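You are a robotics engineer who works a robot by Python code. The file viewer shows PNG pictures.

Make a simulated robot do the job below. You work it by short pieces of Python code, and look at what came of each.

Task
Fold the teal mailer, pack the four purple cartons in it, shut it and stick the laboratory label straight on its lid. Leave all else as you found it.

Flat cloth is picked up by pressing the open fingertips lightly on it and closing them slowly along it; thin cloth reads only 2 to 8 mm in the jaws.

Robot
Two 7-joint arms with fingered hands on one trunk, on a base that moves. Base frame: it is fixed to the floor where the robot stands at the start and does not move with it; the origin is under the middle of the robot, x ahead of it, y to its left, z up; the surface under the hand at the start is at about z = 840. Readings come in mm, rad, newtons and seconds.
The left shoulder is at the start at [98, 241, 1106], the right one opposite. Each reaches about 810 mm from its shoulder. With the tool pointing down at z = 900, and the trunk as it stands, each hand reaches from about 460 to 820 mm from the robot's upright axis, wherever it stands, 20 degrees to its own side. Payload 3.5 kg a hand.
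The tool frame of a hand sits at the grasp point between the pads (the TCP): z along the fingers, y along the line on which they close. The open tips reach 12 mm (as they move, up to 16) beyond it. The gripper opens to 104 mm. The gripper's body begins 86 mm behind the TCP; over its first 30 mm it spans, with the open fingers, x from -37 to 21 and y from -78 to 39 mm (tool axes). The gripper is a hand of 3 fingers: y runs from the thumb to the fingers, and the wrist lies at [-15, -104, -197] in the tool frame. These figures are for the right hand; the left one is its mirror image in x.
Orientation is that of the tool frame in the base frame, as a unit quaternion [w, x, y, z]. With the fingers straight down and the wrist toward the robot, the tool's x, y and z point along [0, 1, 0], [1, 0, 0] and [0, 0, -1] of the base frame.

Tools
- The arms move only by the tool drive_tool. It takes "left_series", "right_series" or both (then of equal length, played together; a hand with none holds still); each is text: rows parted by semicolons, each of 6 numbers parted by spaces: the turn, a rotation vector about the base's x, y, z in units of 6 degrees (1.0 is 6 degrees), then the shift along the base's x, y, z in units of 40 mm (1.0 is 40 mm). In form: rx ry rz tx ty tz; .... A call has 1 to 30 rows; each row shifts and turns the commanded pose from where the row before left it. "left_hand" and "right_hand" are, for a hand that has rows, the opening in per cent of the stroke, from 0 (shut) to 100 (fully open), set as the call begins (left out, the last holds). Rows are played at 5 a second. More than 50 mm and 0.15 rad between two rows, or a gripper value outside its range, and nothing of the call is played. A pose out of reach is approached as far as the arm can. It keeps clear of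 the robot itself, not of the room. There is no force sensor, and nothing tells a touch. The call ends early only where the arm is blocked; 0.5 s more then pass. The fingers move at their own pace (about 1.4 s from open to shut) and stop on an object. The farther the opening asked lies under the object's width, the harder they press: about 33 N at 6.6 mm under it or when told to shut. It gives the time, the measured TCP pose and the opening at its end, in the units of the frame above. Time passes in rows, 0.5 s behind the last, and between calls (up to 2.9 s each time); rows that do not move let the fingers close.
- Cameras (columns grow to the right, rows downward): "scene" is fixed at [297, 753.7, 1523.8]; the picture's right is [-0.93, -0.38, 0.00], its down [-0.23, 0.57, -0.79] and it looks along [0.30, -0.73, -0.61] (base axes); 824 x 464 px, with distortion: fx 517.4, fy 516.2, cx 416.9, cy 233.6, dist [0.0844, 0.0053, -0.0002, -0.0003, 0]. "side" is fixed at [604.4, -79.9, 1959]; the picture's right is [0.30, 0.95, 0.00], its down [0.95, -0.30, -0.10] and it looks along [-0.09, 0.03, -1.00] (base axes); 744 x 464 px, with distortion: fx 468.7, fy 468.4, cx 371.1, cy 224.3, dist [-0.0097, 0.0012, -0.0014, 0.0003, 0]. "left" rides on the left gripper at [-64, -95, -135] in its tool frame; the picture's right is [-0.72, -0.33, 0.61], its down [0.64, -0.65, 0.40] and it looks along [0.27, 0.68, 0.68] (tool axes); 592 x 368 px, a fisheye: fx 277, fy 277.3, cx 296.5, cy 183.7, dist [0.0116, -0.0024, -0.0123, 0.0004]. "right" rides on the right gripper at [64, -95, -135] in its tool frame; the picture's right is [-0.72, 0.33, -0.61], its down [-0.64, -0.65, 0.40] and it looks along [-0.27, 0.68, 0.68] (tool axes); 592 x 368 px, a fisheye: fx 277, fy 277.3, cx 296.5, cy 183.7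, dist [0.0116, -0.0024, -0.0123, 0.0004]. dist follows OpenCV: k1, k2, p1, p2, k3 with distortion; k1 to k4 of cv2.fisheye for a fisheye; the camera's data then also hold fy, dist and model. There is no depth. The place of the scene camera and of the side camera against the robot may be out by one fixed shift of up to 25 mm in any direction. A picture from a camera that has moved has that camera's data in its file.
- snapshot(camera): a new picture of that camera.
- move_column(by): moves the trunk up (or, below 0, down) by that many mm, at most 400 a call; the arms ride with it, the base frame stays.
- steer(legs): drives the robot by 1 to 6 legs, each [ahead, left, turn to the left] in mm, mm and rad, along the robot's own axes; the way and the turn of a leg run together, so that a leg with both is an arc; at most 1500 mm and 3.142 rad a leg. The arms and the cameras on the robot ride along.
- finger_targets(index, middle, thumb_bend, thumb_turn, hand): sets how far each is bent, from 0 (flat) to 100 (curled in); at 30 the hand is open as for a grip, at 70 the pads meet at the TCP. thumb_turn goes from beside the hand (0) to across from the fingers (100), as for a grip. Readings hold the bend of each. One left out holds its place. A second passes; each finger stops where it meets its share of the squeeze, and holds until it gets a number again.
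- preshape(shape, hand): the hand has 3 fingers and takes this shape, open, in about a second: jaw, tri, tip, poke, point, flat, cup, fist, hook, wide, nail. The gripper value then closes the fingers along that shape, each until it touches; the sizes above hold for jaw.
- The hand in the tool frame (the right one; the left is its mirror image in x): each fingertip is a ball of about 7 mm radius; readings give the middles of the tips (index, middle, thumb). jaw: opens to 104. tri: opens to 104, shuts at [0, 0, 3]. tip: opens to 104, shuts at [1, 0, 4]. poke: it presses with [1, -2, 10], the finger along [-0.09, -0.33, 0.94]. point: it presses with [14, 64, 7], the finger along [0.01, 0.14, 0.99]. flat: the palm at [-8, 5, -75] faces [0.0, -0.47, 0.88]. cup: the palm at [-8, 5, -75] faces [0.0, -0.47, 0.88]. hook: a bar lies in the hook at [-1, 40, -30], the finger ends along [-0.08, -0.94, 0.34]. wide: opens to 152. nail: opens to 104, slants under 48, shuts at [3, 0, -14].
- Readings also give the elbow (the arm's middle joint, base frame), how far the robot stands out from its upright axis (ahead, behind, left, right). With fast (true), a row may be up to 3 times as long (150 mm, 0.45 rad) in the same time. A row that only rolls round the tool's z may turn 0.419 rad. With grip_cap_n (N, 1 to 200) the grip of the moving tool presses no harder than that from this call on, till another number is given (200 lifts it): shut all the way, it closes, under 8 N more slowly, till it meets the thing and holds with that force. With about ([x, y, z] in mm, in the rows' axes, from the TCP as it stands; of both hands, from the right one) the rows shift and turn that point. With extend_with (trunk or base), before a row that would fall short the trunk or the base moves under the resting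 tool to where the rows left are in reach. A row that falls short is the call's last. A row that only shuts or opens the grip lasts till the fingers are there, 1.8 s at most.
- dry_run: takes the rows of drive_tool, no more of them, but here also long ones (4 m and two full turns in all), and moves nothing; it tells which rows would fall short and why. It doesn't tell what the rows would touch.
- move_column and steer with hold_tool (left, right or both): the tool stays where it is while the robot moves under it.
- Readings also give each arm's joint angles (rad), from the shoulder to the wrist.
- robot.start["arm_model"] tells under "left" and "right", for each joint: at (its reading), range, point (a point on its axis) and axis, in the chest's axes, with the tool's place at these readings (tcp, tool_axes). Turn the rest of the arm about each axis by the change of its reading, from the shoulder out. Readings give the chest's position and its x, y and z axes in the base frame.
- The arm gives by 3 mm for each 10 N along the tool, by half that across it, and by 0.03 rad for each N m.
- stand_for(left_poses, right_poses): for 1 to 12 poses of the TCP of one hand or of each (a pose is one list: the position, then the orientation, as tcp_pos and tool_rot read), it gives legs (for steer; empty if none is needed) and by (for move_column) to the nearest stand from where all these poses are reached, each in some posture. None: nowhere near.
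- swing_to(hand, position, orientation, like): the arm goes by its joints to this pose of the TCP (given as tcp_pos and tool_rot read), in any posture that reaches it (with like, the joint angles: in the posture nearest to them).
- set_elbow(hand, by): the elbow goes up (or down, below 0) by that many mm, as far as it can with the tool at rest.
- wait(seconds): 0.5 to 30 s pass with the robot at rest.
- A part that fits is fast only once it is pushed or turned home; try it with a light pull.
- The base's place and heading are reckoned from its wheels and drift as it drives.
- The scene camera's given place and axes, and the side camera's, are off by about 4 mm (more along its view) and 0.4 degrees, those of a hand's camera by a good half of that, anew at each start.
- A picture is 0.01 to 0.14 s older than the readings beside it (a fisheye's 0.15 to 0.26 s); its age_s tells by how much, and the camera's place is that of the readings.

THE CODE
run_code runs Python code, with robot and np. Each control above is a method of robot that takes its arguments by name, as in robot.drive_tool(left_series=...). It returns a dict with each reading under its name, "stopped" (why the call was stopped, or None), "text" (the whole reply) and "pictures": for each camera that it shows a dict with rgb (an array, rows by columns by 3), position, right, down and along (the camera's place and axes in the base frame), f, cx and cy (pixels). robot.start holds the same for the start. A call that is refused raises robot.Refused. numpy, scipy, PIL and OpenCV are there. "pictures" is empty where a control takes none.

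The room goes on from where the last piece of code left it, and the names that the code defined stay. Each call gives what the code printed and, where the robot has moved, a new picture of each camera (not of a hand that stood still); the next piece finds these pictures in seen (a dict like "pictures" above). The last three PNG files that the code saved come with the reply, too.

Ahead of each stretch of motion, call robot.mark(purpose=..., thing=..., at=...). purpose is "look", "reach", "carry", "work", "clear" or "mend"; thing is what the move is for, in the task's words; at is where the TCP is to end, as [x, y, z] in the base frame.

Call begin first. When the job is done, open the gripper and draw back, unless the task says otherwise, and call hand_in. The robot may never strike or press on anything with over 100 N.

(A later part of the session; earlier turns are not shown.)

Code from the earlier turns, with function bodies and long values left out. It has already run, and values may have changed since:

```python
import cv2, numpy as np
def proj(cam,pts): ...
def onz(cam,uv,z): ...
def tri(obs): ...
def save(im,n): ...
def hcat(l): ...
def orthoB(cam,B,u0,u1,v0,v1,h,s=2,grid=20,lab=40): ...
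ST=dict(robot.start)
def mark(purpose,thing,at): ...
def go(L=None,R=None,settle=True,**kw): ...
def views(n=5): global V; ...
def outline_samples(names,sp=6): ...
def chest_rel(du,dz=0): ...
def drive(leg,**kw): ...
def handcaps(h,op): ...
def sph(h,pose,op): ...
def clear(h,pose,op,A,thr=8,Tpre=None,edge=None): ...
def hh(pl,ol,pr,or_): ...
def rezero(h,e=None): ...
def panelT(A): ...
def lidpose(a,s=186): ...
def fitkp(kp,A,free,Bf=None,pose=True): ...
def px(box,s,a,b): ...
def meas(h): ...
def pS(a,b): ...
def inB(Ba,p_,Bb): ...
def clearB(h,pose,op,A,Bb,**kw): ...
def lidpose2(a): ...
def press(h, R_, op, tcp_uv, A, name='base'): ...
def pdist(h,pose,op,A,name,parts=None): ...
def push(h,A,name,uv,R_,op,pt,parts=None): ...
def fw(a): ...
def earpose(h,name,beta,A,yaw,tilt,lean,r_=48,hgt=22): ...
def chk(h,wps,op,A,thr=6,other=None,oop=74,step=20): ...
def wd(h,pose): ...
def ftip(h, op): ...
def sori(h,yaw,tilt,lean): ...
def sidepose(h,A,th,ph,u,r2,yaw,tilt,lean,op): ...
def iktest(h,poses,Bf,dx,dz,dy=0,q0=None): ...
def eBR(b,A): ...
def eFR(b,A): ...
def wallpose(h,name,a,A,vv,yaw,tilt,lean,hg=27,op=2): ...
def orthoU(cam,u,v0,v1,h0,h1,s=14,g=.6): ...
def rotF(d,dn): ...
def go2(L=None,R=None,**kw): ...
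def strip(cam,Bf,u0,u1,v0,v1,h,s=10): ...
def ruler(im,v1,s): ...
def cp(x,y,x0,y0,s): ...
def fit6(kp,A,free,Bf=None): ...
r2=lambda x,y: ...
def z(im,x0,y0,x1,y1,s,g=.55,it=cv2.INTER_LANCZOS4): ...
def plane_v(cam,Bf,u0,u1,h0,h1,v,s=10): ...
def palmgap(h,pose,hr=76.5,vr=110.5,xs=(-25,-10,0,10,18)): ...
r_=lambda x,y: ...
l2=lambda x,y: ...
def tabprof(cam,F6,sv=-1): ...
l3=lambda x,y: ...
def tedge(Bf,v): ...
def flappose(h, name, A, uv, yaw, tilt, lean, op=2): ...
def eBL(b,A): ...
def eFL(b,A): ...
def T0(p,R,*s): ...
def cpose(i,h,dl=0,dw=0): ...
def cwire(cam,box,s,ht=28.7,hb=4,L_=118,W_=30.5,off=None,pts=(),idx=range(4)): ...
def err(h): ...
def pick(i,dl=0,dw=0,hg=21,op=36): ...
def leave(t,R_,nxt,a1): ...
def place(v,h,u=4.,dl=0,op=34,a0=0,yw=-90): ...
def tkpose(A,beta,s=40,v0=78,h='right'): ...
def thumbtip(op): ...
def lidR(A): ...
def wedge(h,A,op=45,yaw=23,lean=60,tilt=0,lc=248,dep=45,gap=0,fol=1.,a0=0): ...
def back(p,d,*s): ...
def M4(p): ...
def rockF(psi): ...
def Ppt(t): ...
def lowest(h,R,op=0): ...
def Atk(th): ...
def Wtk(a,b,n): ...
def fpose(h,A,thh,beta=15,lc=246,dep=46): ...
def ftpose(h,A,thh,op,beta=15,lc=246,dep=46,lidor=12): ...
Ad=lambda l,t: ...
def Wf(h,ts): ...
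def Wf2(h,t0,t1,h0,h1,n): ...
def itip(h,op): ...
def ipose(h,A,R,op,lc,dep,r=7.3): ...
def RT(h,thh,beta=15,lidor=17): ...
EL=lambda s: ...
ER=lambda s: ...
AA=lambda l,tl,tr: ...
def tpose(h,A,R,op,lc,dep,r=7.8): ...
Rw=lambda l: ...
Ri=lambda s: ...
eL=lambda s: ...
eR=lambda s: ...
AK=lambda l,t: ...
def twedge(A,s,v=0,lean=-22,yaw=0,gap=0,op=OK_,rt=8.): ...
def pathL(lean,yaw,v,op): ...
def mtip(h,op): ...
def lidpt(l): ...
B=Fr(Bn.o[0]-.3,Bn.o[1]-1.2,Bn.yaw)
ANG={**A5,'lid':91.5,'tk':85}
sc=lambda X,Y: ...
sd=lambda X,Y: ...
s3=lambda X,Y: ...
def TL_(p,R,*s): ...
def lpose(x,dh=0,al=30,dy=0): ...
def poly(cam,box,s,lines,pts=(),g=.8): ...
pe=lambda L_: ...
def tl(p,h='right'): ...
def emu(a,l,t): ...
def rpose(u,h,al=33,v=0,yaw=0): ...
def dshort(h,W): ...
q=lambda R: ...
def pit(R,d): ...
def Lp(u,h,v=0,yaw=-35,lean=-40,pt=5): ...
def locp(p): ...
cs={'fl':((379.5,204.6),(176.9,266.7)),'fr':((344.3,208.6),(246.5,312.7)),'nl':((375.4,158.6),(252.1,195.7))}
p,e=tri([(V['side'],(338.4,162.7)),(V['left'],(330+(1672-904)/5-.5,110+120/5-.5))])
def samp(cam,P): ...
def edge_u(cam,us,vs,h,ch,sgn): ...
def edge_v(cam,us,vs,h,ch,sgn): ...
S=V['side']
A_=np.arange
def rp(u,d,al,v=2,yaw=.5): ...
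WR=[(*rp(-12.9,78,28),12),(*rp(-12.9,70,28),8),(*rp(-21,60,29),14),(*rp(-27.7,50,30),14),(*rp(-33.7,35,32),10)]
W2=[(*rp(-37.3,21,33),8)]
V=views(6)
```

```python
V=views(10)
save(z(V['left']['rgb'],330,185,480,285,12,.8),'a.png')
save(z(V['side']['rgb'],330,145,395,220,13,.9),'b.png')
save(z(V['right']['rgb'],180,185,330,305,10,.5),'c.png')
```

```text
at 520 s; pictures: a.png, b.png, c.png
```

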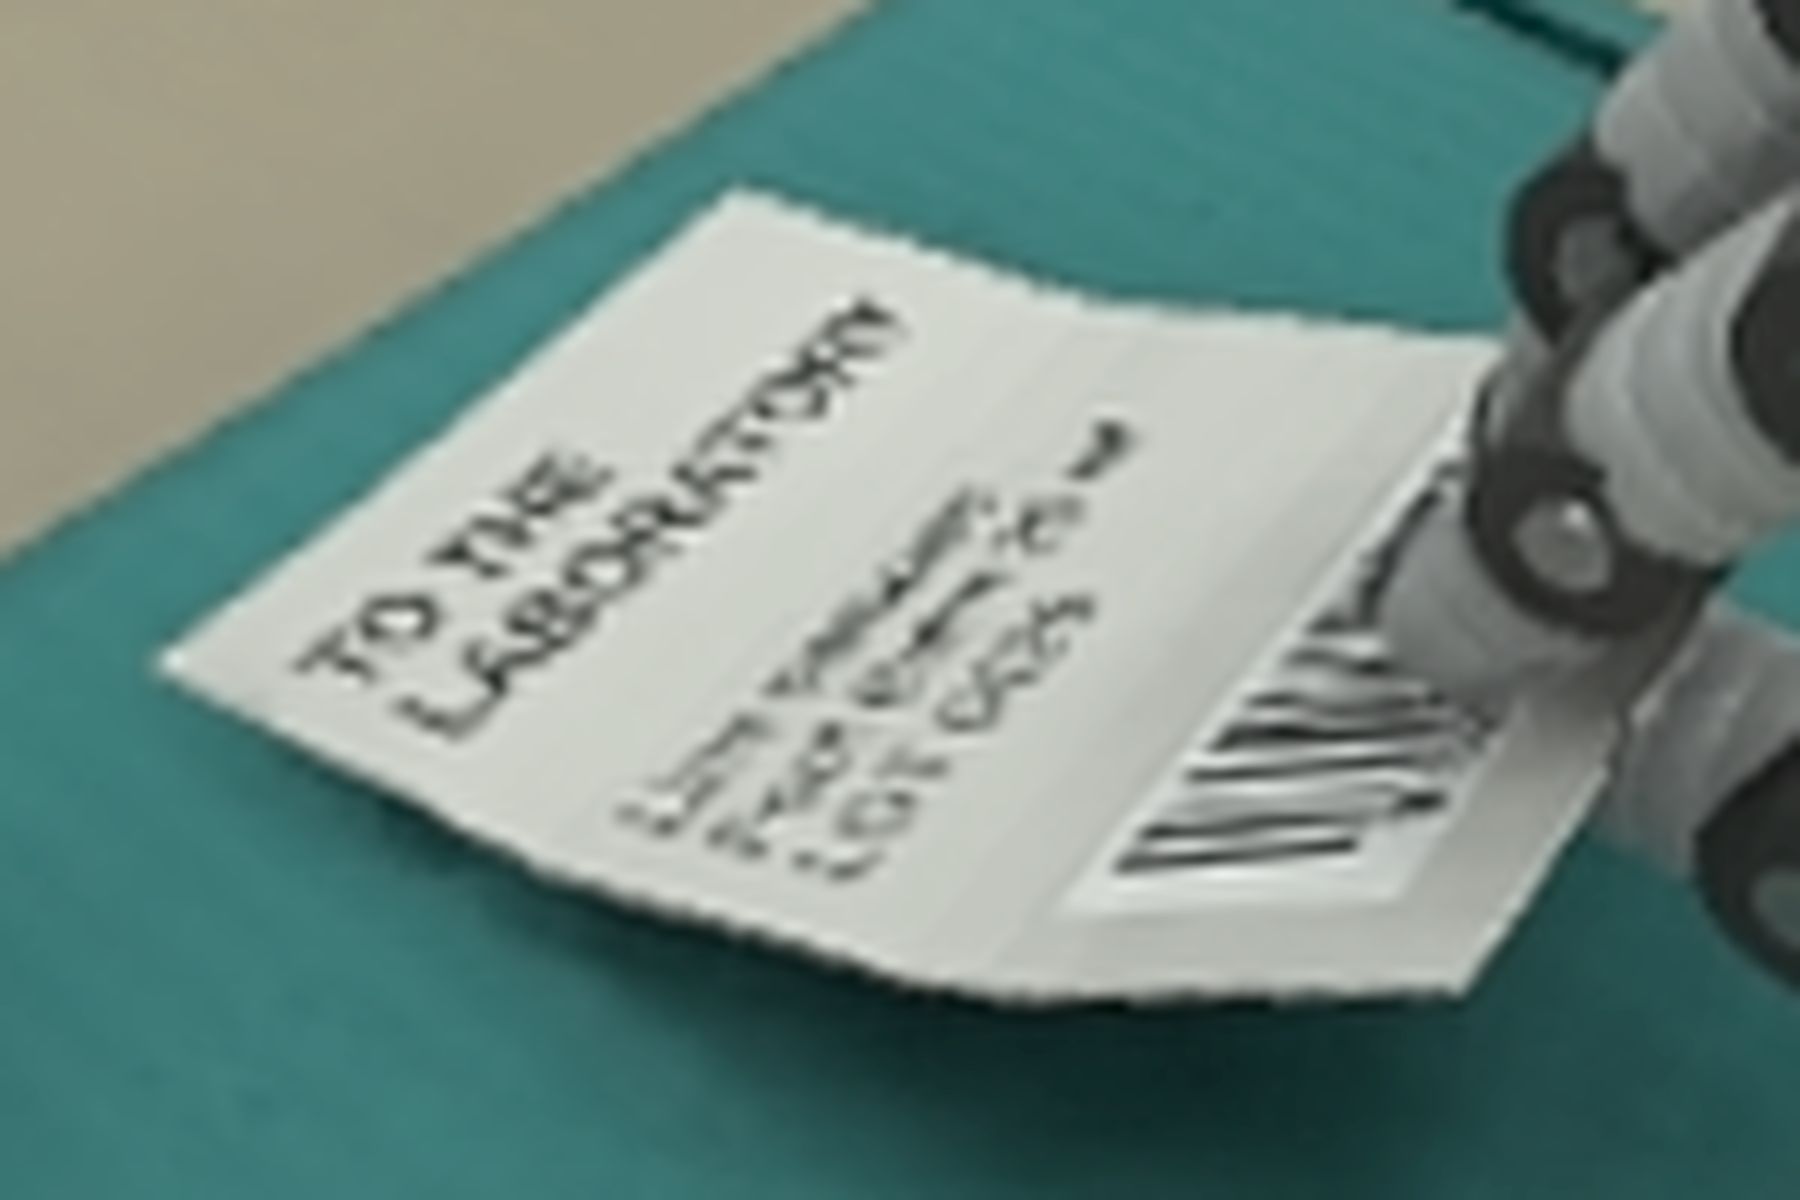

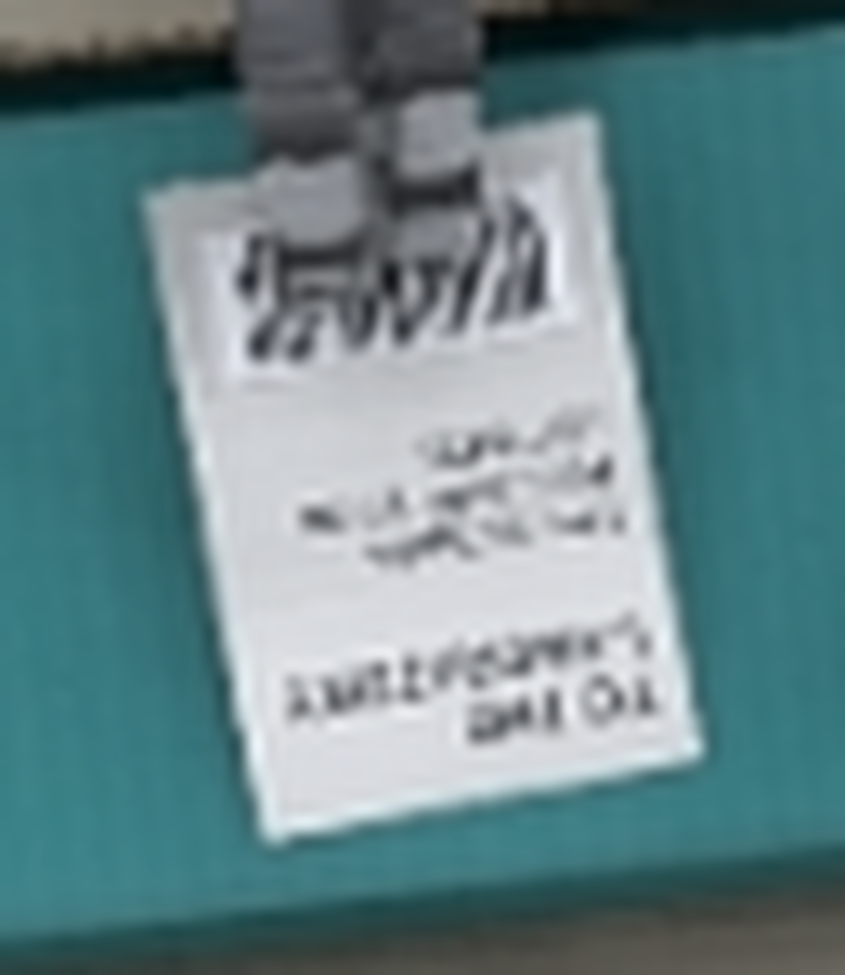

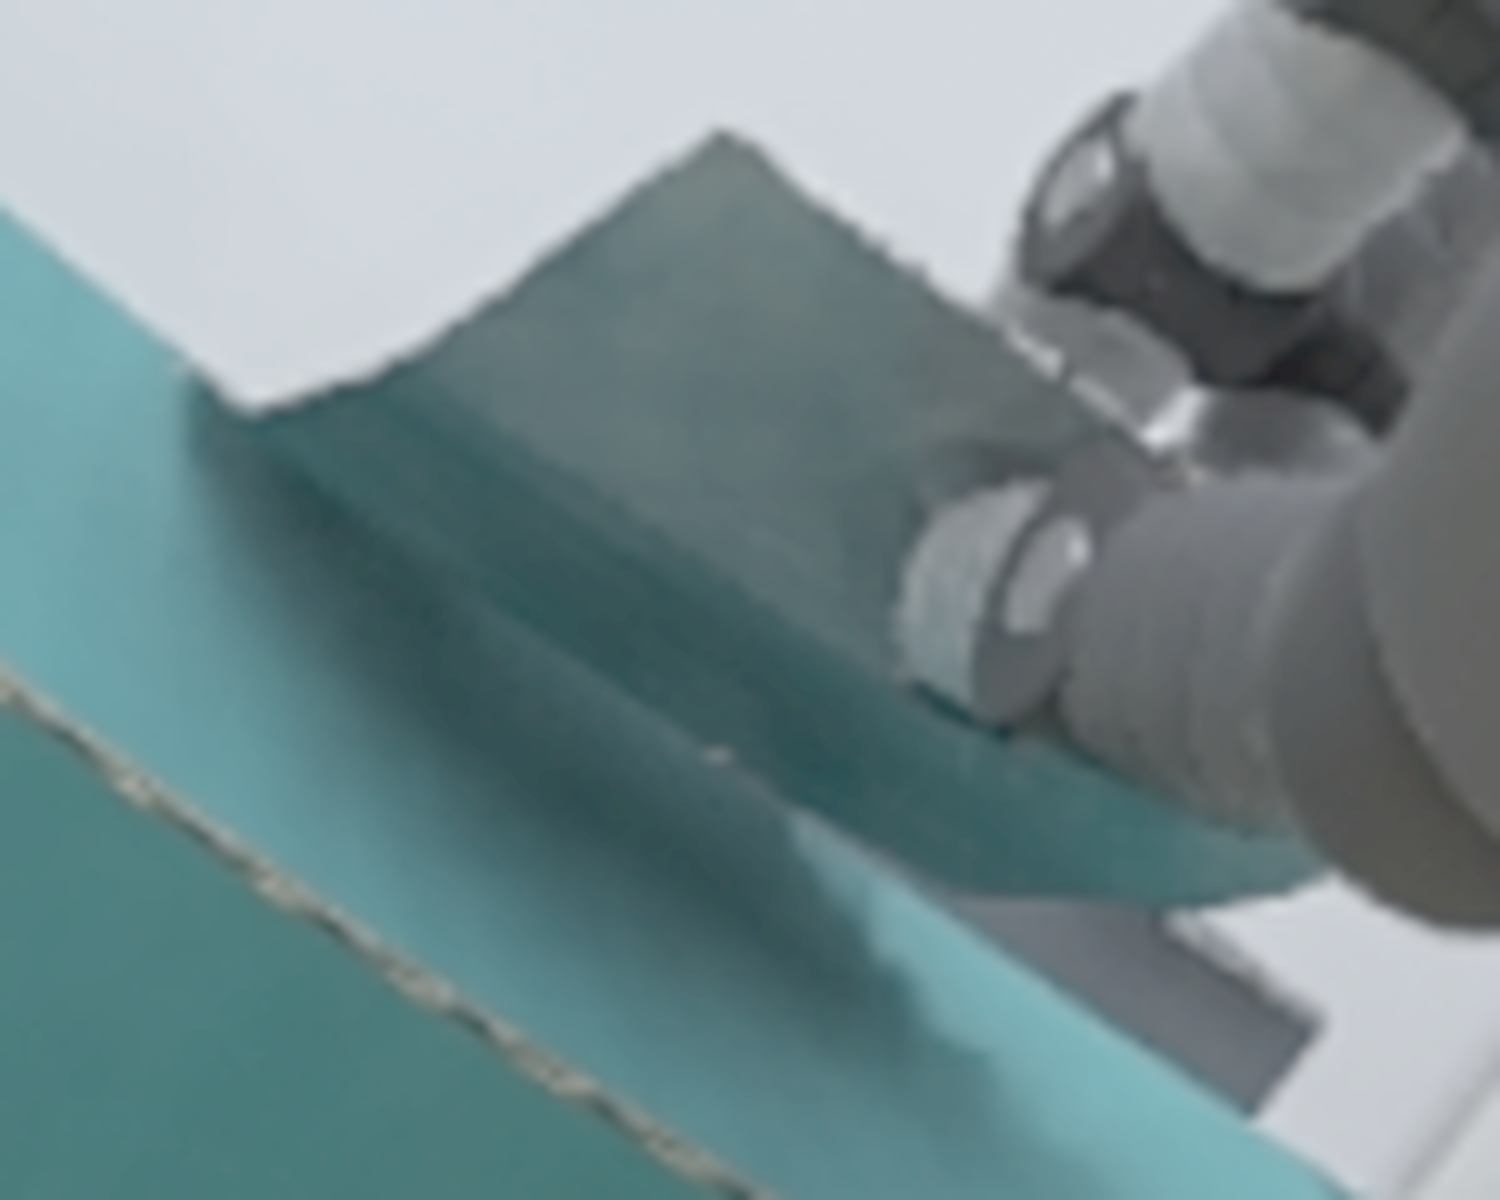

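```python
Lp_=lambda x,y:(330+x/12-.5,185+y/12-.5);Sp_=lambda x,y:(330+x/13-.5,145+y/13-.5);Rp_=lambda x,y:(180+x/10-.5,185+y/10-.5)
P={}
for k,o in {'fl':[('left',Lp_(150,668)),('side',Sp_(708,760))],'fr':[('left',Lp_(738,182)),('side',Sp_(266,845))],'nl':[('left',Lp_(1463,997)),('side',Sp_(596,110)),('right',Rp_(722,126))]}.items():
    p,e=tri([(V[c],uv) for c,uv in o]);P[k]=p;print(k,B.l(p).round(1),e,tl(p).round(1))
p,e=tri([(V['left'],Lp_(975,1000)),(V['right'],Rp_(425,350))]);print('c1l',B.l(p).round(1),e,tl(p).round(1))
for hgt in (78,82,86): print(hgt,B.l(onz(V['left'],Lp_(545,875),B.w([0,0,hgt])[2])).round(1),B.l(onz(V['left'],Lp_(1085,305),B.w([0,0,hgt])[2])).round(1))
print(B.l(onz(V['side'],Sp_(143,195),B.w([0,0,115])[2])).round(1))
print(ST['right_fingertips'],ST.get('right_finger_bend'))
```

```text
fl [56.7 49.2 73. ] [array([-1.3,  0.2]), array([-0.5, -0.3])] [45.1 17.9 99.8]
fr [ 63.5 -27.5  75.3] [array([-1.1,  0.1]), array([-0.4, -0.3])] [-31.6  23.6 103.6]
nl [-48.1  41.  113.7] [array([ 0.2, -0.8]), array([-0.3, -0.2]), array([-2. , -0.6])] [ 38.1  -2.6 -10.8]
c1l [-18.3  42.   91.9] [array([ 1.2, -1.4]), array([-2. , -0.2])] [38.7 -5.5 26. ]
78 [16.6 45.4 78. ] [ 27.4 -32.5  78. ]
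82 [14.2 48.1 82. ] [ 24.7 -28.   82. ]
86 [11.8 50.8 86. ] [ 22.  -23.5  86. ]
[-40.9 -34.9 115. ]
[[6.8, 4.1, 3.7], [-11.4, 6.1, 3.3], [-0.4, -5.5, 1.7]] None
at 520 s; pictures: none, as the robot has not moved
```

```python
WR=[(*rp(-33.7,37,32,v=1,yaw=-2),3),(*rp(-33.7,37,32,v=0,yaw=-4.5),3)]
print(dshort('right',WR))
mark('carry','laboratory label',WR[-1][0])
r=go(R=WR)
V=views(6)
save(orthoB(V['side'],B,-100,110,-140,140,74,s=3.4),'a.png')
save(hcat([z(V['left']['rgb'],280,90,592,368,3,.8),z(V['right']['rgb'],60,90,372,368,3,.7)]),'c.png')
```

```text
2: every row is in reach
right err [-2.3 -1.5  1.9] [ 0.4 -0.2 -0.1] fkerr [-1.8 -0.4  2.7] ft [[6.8, 4.1, 3.7], [-11.0, 4.5, 4.4], [-0.4, -5.5, 1.7]]
right tcp [-35.9   0.7 110.5] open 0.1 tips [[-30.1, 7.0, 112.1], [-30.7, -10.8, 111.9], [-37.4, 0.4, 104.9]] q [0.304, 0.047, -0.862, 1.789, -1.372, -1.175, 1.297]
at 521 s; pictures: scene, right, side, a.png, c.png
```

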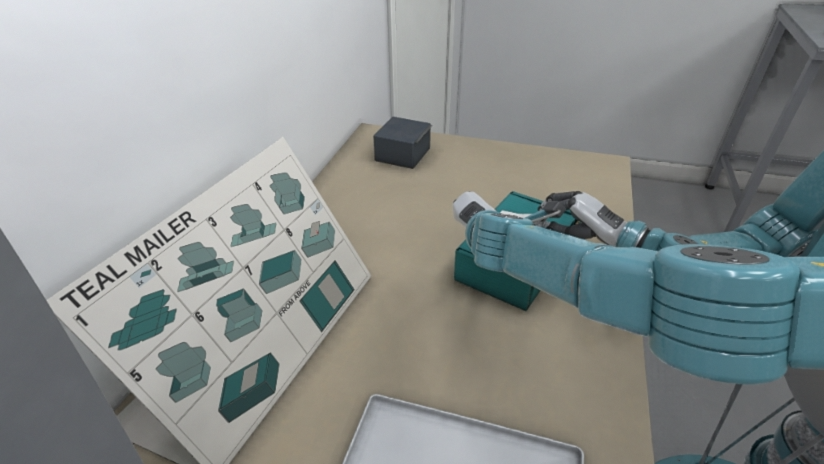

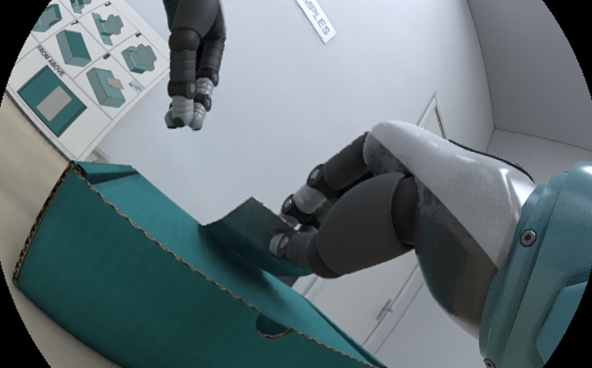

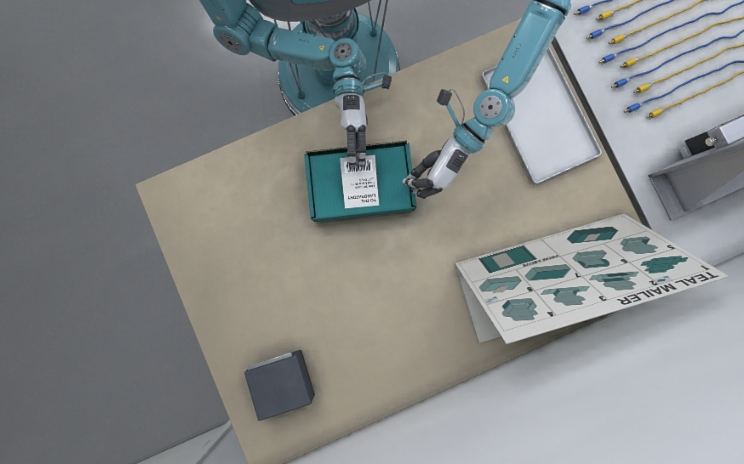

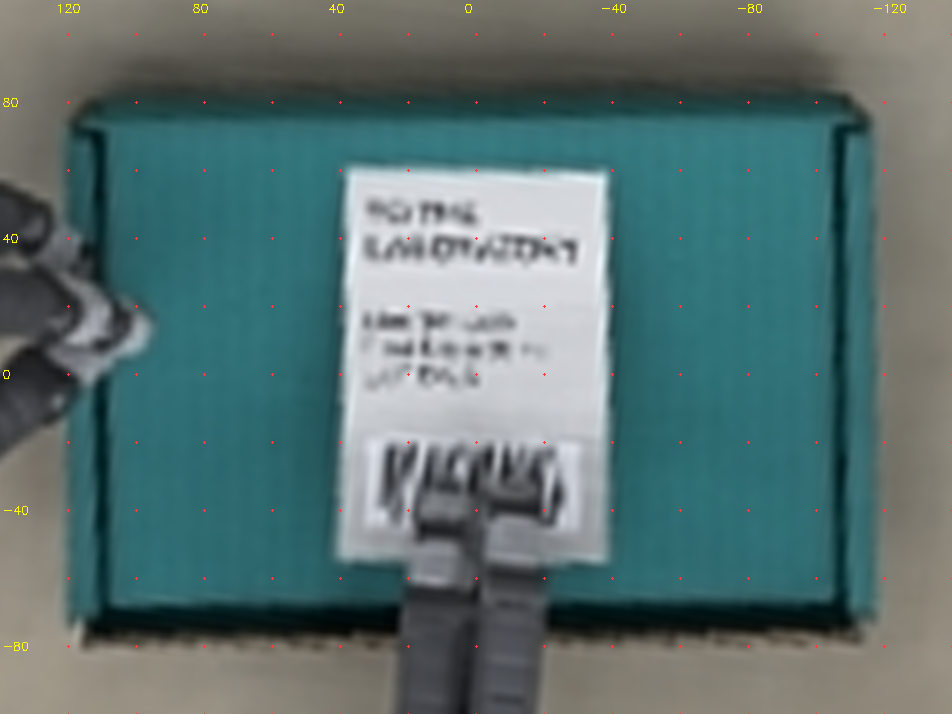

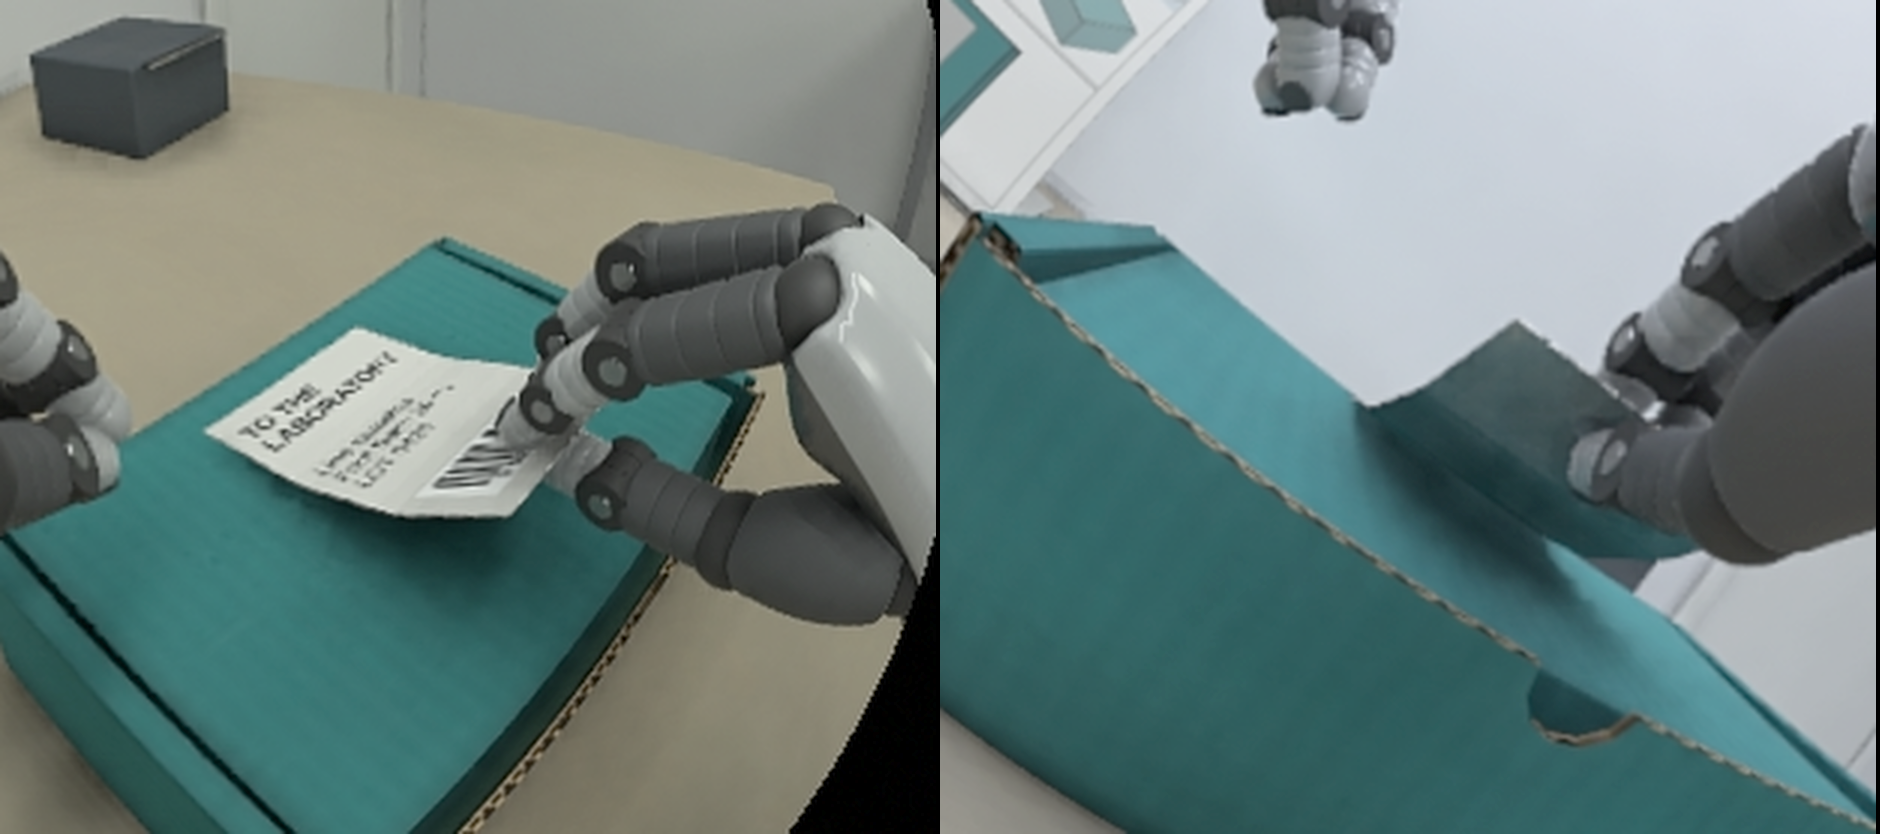

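```python
WR=[(*rp(-35.5,27,32,v=1,yaw=-3.6),3)]
LP=lambda u,h,v:Lp(u,h,v,yaw=-15,lean=-40,pt=15)
WL=[(*LP(34,122,50),30),(*LP(37,108,8),22),(*LP(37,101,0),10)]
print(dshort('right',WR),dshort('left',WL+[(*LP(37,84,0),10)]))
print([hh(w[:2],0,WR[0][:2],0) for w in WL],hh(LP(37,85,0),0,WR[0][:2],0),clear('right',WR[0][:2],0,ANG,12))
mark('reach','laboratory label',WL[-1][0])
r=go(L=WL,R=WR,pad='hold')
V=views(6)
save(orthoB(V['side'],B,-100,110,-140,140,74,s=3.4),'a.png')
save(hcat([z(V['left']['rgb'],260,90,572,368,3,.8),z(V['right']['rgb'],60,90,372,368,3,.7)]),'c.png')
```

```text
4: every row is in reach 10: every row is in reach
[('t', 'i', 54.9), ('t', 'i', 32.2), ('t', 'i', 24.0)] ('t', 'i', 23.0) {'F': ('t', 9.8, 'out'), 'lid': ('t', 7.1, 'out'), 'tk': ('t', 10.0, 'out')}
left err [-1.3 -4.2  0. ] [-0.3  0.2 -0.4] fkerr [-1.  -2.9 -1.1] ft [[-6.8, 2.6, 4.1], [12.4, 0.9, 2.8], [1.0, -4.1, 1.3]]
left tcp [ 35.7  -4.2 101. ] open 0.0 tips [[35.8, -12.5, 102.4], [41.1, 2.9, 91.9], [32.3, -3.2, 98.4]] q [1.656, 0.204, -2.059, 1.173, -0.091, 0.099, 2.491]
right err [-2.5 -2.   2.5] [ 0.4 -0.2 -0.1] fkerr [-1.2 -1.3  0.7] ft [[6.8, 4.1, 3.7], [-11.0, 4.5, 4.4], [1.5, -5.8, 2.8]]
right tcp [-37.9   1.1 101.1] open 0.1 tips [[-32.2, 7.6, 102.7], [-32.6, -10.2, 102.5], [-38.5, 2.7, 94.7]] q [0.295, 0.063, -0.869, 1.768, -1.382, -1.161, 1.337]
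at 523 s; pictures: scene, right, left, side, a.png, c.png
```

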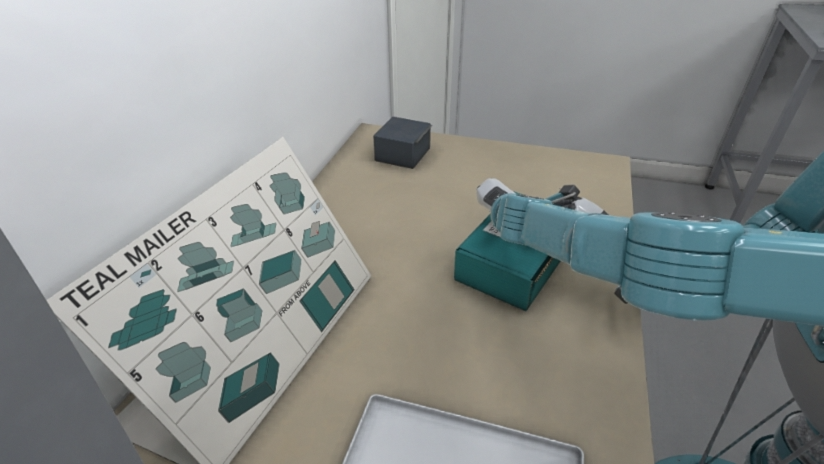

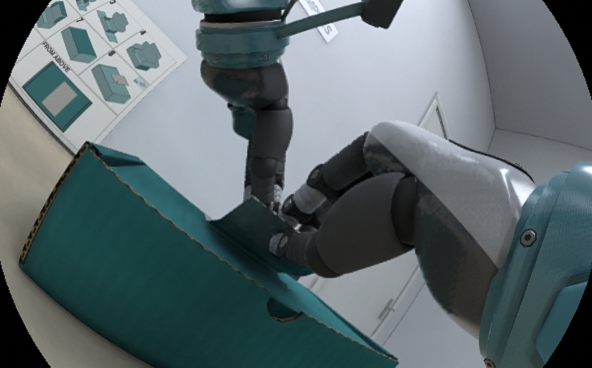

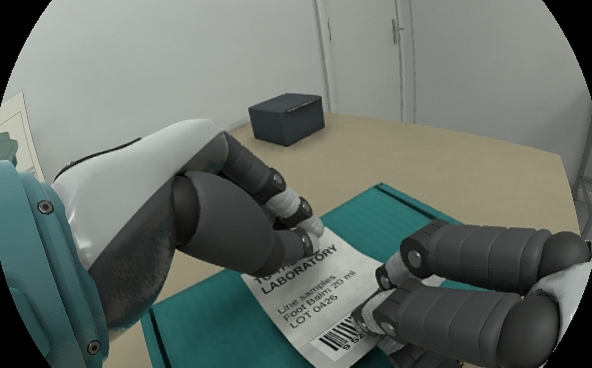

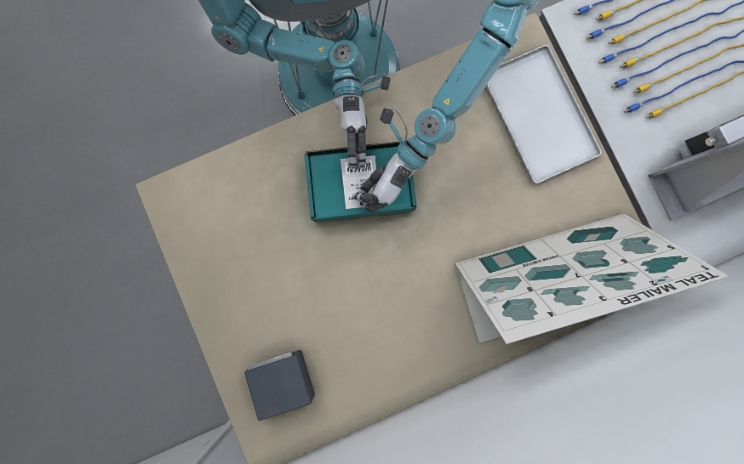

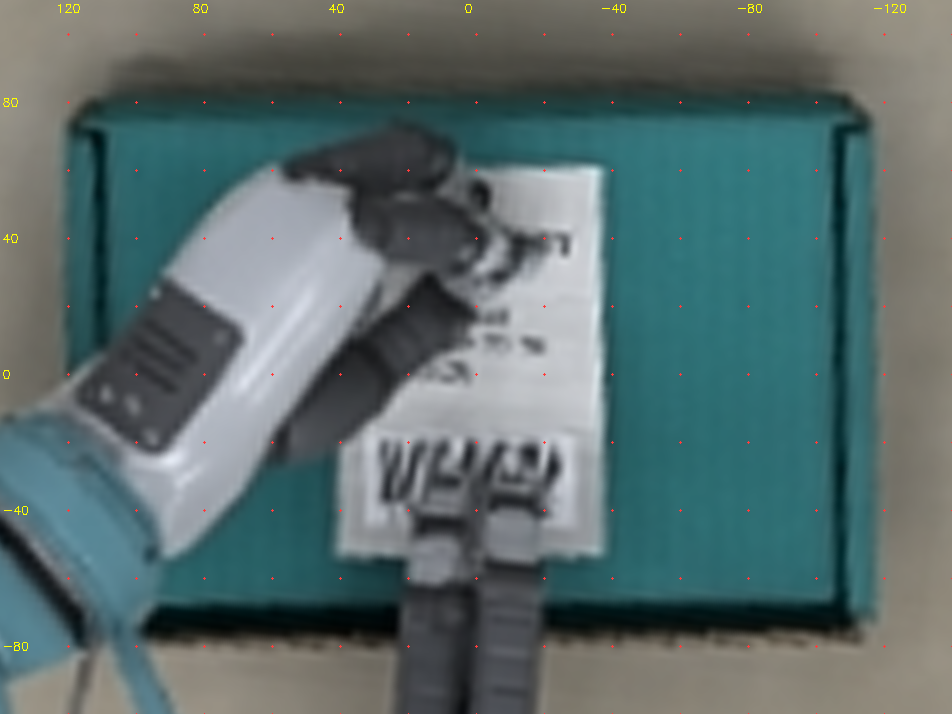

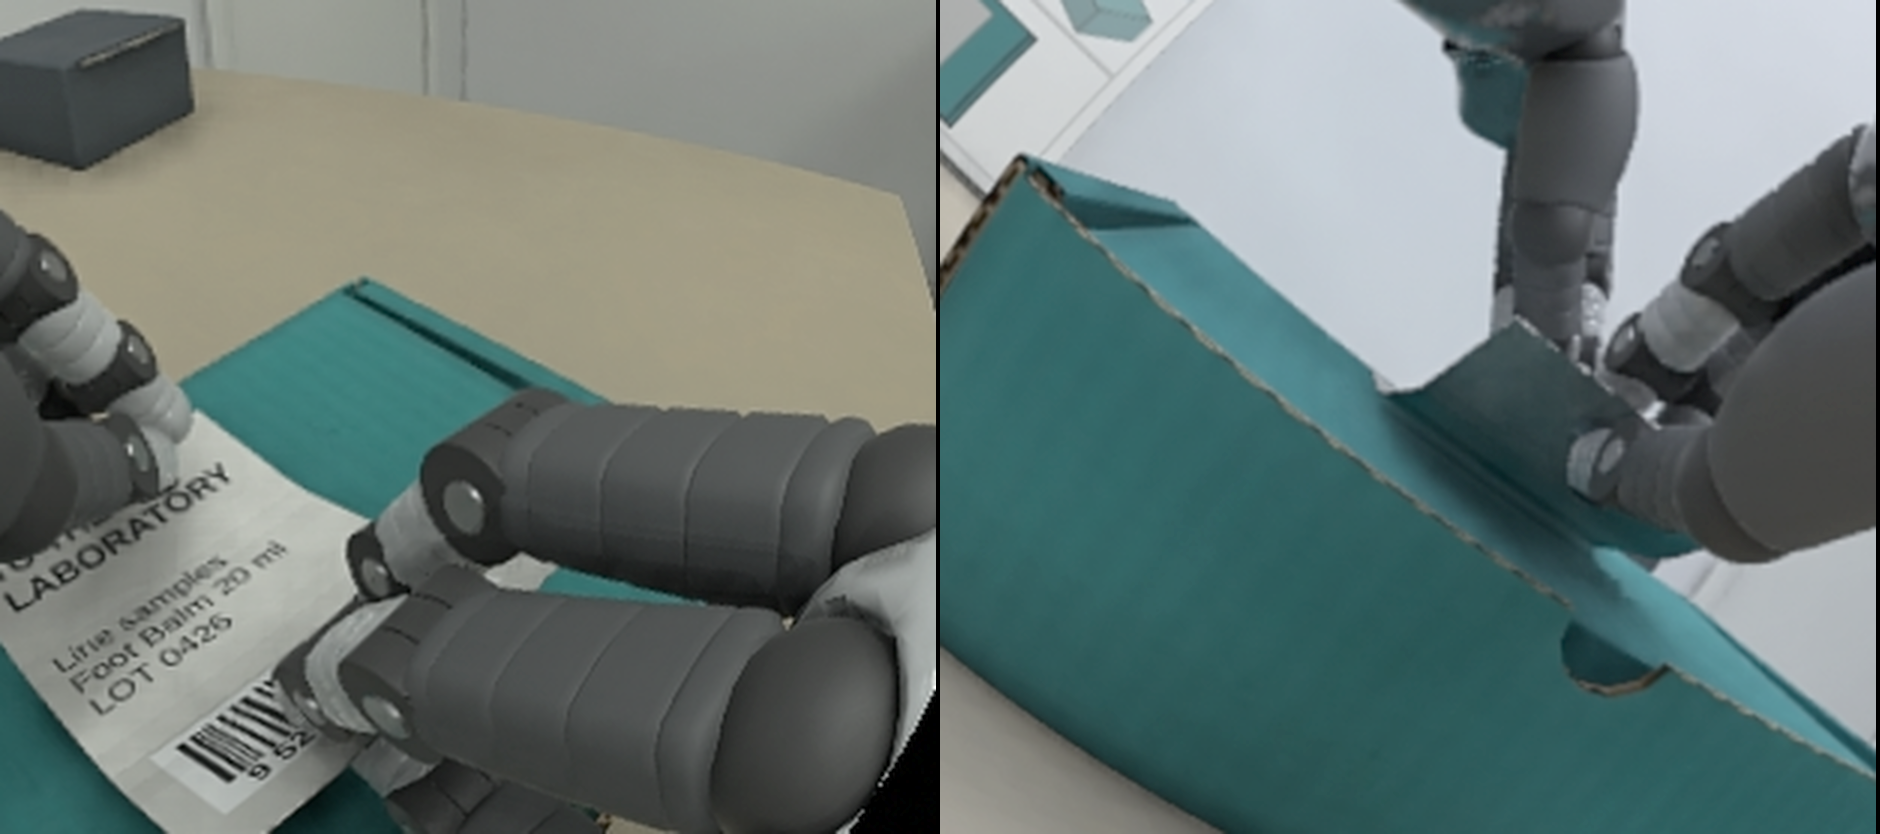

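```python
S=V['side']
print('lid right',edge_v(S,A_(-60,65,1.),A_(-107,-98,.25),74,[0,1,0],1))
print('label right far',edge_v(S,A_(22,58,1.),A_(-44,-32,.25),74.5,[1,0,0],1))
print('label right all',edge_v(S,A_(-12,58,1.),A_(-44,-32,.25),76,[1,0,0],1))
print('label far',edge_u(S,A_(56,68,.25),A_(-33,-3,1.),74,[1,0,0],-1))
print('label near',edge_u(S,A_(-56,-42,.25),np.r_[A_(-34,-24,1.),A_(23,36,1.)],105,[1,0,0],1))
print('label near l',edge_v(S,A_(-45,-28,1.),A_(34,46,.25),97,[1,0,0],-1),edge_v(S,A_(-45,-28,1.),A_(-44,-32,.25),97,[1,0,0],1))
```

```text
lid right (np.float64(-104.9), np.float64(0.12))
label right far (np.float64(-37.2), np.float64(0.71))
label right all (np.float64(-37.1), np.float64(0.59))
label far (np.float64(60.6), np.float64(0.88))
label near (np.float64(-45.8), np.float64(0.12))
label near l (np.float64(39.5), np.float64(-0.8)) (np.float64(-36.5), np.float64(0.21))
at 523 s; pictures: none, as the robot has not moved
```

```python
mark('work','laboratory label',LP(37,86,0)[0])
r=go(L=[(*LP(37,92,0),9),(*LP(37,86,0),3)])
V=views(6)
save(orthoB(V['side'],B,-100,110,-140,140,74,s=3.4),'a.png')
save(hcat([z(V['left']['rgb'],200,90,512,368,3,.8),z(V['right']['rgb'],60,90,372,368,3,.7)]),'c.png')
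```

```text
left err [-1.5 -4.3  4.1] [-0.3  0.  -0.4] fkerr [-0.8 -4.6  2.9] ft [[-6.8, 2.6, 4.1], [11.2, 0.1, 1.9], [0.4, -4.2, 1.7]]
left tcp [35.5 -4.3 90.1] open 0.0 tips [[35.6, -12.5, 91.5], [39.7, 2.7, 82.2], [31.8, -3.9, 87.5]] q [1.618, 0.197, -2.039, 1.145, -0.098, 0.101, 2.464]
at 524 s; pictures: scene, left, side, a.png, c.png
```

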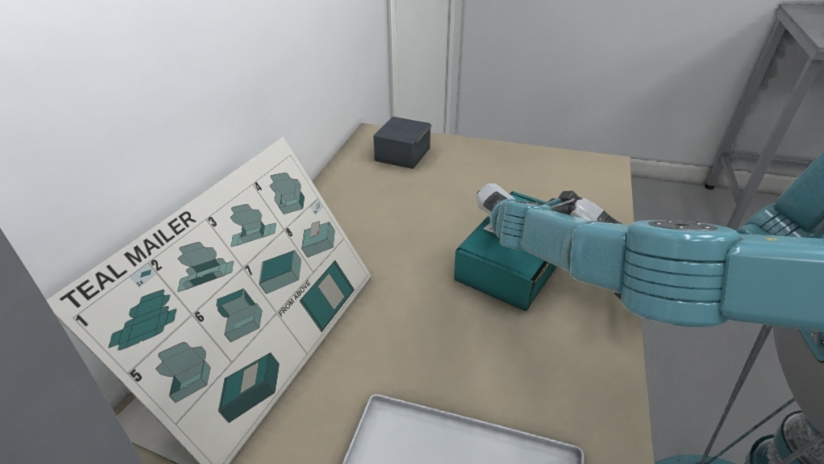

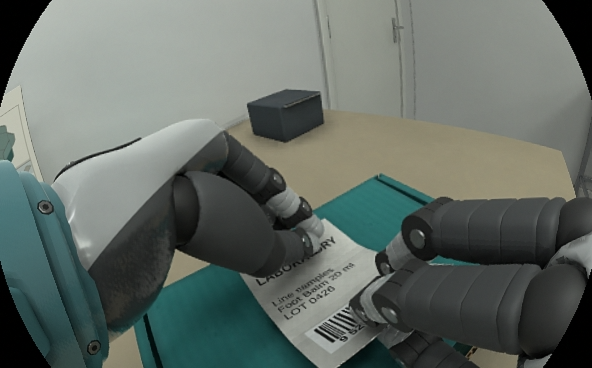

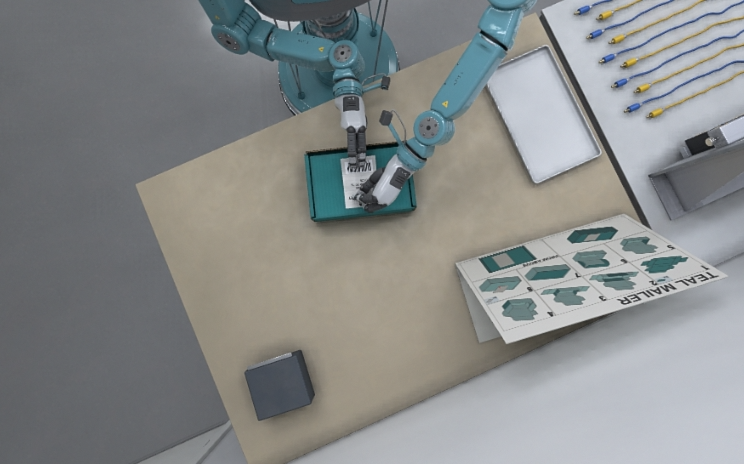

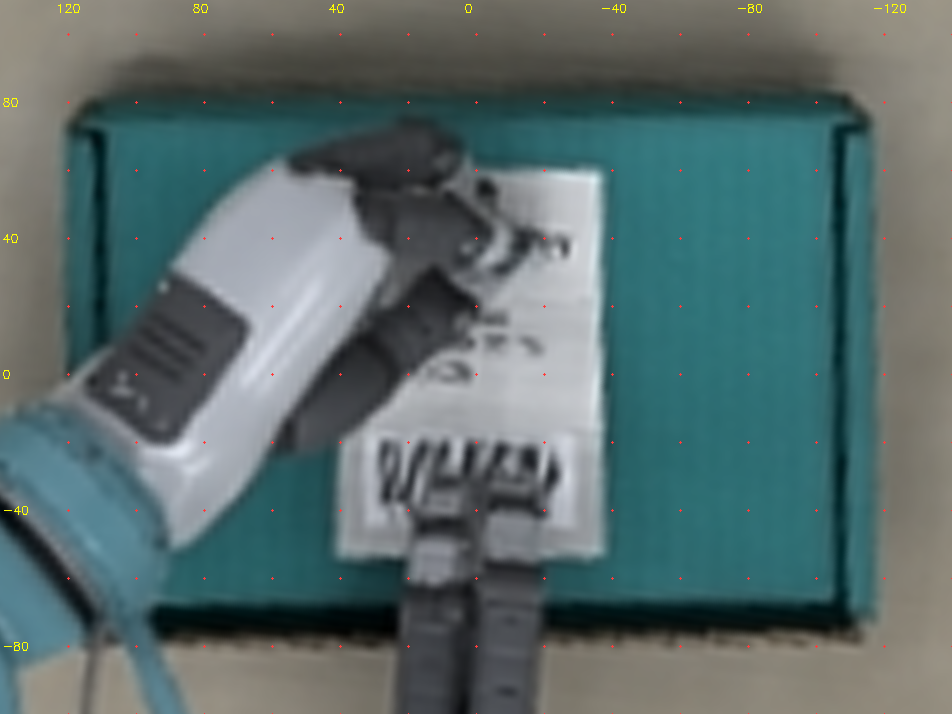

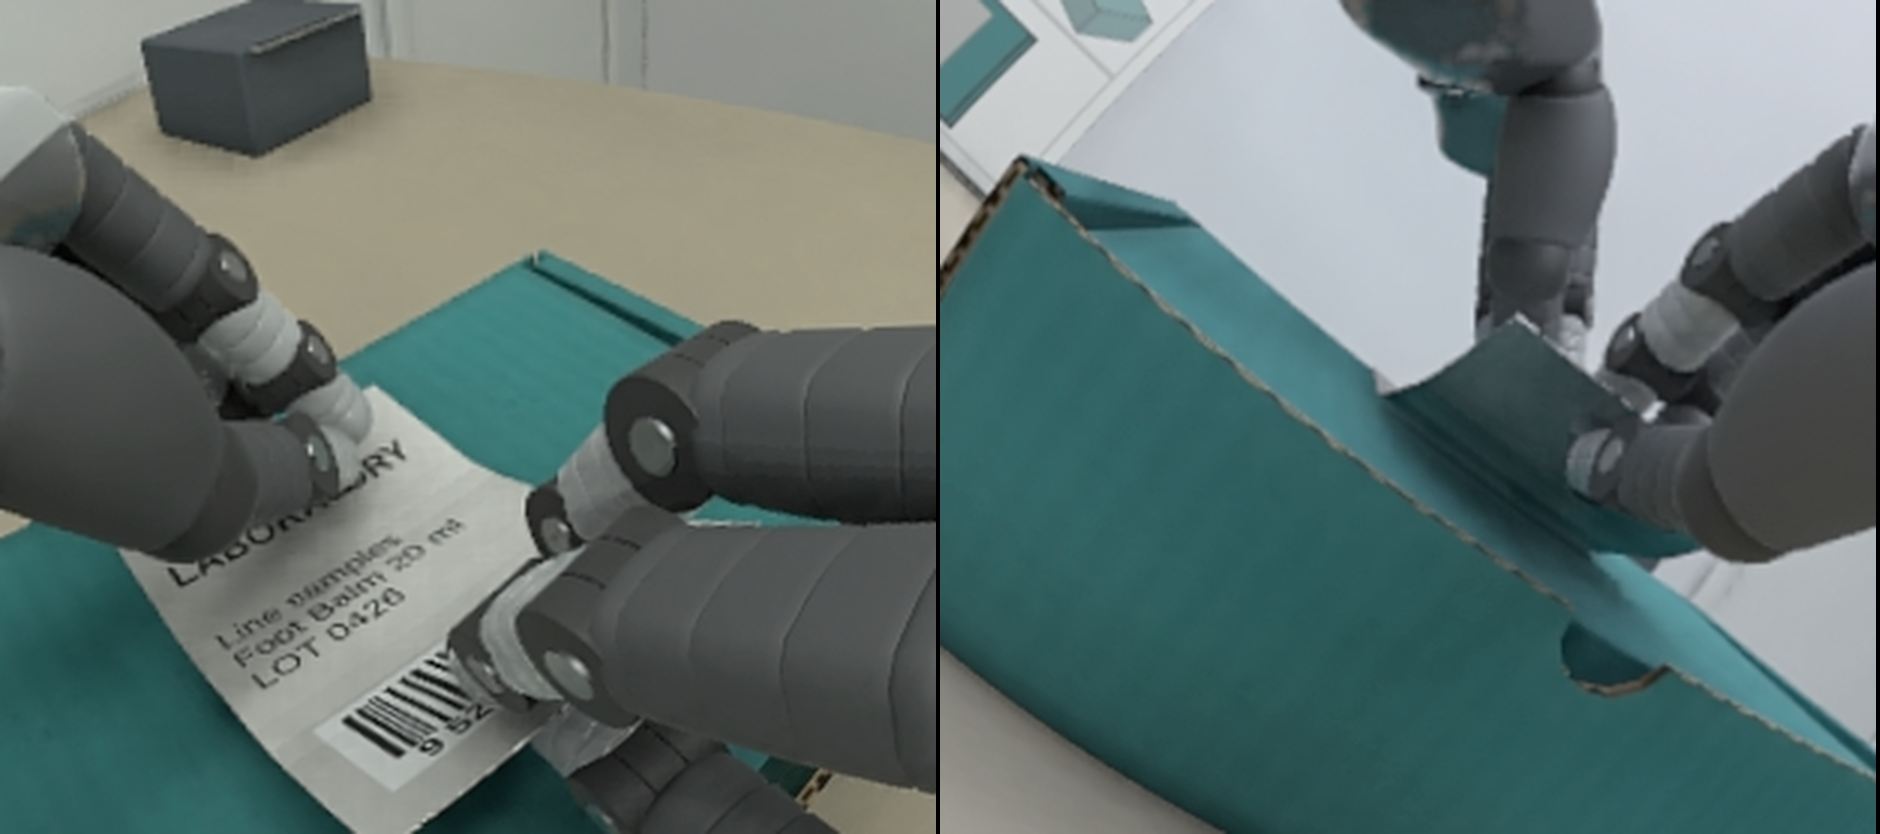

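```python
yw=-3.6
WR=[(*rp(-35.5,28.5,32,v=1,yaw=yw),.5),(*rp(-50,30,32,v=2,yaw=yw),8),(*rp(-72,33,32,v=3,yaw=yw),12)]
print(dshort('right',WR));chk('right',WR,15,ANG,thr=8,other=meas('left'),oop=0)
W3=[(*rpose(-80,125,32,v=-25,yaw=yw),25),(*rpose(-70,150,30,v=-110,yaw=0),35)]
print(dshort('right',WR+W3));chk('right',WR+W3,15,ANG,thr=8,other=meas('left'),oop=0)
```

```text
7: every row is in reach
chk 7 {'lid': (('t', 1.2, 'out'), [-35.0, 3.0, 99.0]), 'tk': (('t', 5.9, 'out'), [-61.0, 5.0, 103.0])}
12: every row is in reach
chk 12 {'lid': (('t', 1.2, 'out'), [-35.0, 3.0, 99.0]), 'tk': (('t', 5.9, 'out'), [-61.0, 5.0, 103.0])}
at 524 s; pictures: scene, side
```

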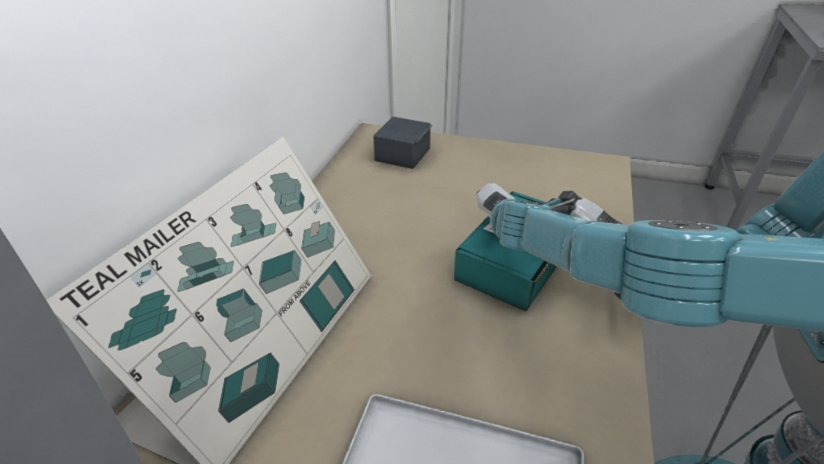

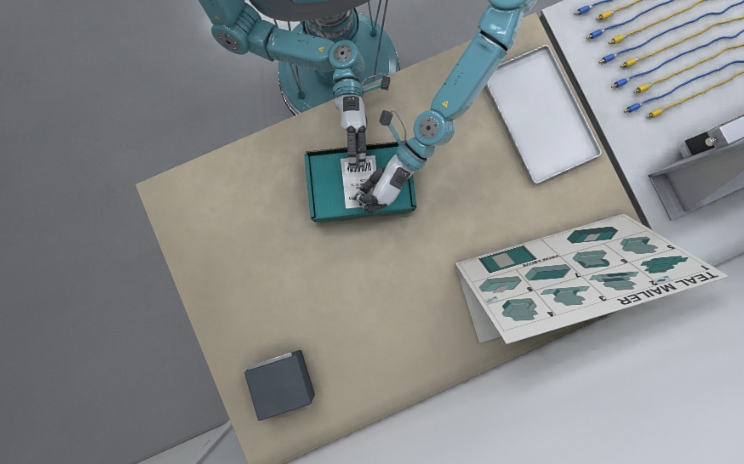

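```python
WR=[(*rp(-35.5,30,32,v=1,yaw=yw),1.01),(*rp(-50,31,32,v=2,yaw=yw),8),(*rp(-74,35,32,v=3,yaw=yw),12.5)]
mark('clear','laboratory label',WR[-1][0])
r=go(R=WR,rh=14)
V=views(6)
save(orthoB(V['side'],B,-100,110,-140,140,74,s=3.4),'a.png')
save(hcat([z(V['left']['rgb'],200,90,512,368,3,.8),z(V['right']['rgb'],60,90,372,368,3,.7)]),'c.png')
```

```text
right err [-1.3 -2.   3. ] [ 0.4 -0.2 -0.1] fkerr [-0.5 -1.2  2.6] ft [[5.6, 14.2, 4.3], [-9.9, 14.1, 4.3], [-0.9, -15.3, 2.8]]
right tcp [-75.2   3.1 109.6] open 14.9 tips [[-63.8, 7.9, 119.4], [-64.8, -7.5, 119.2], [-80.9, 2.7, 95.1]] q [0.222, 0.056, -0.918, 1.864, -1.436, -1.204, 1.285]
at 527 s; pictures: scene, right, side, a.png, c.png
```

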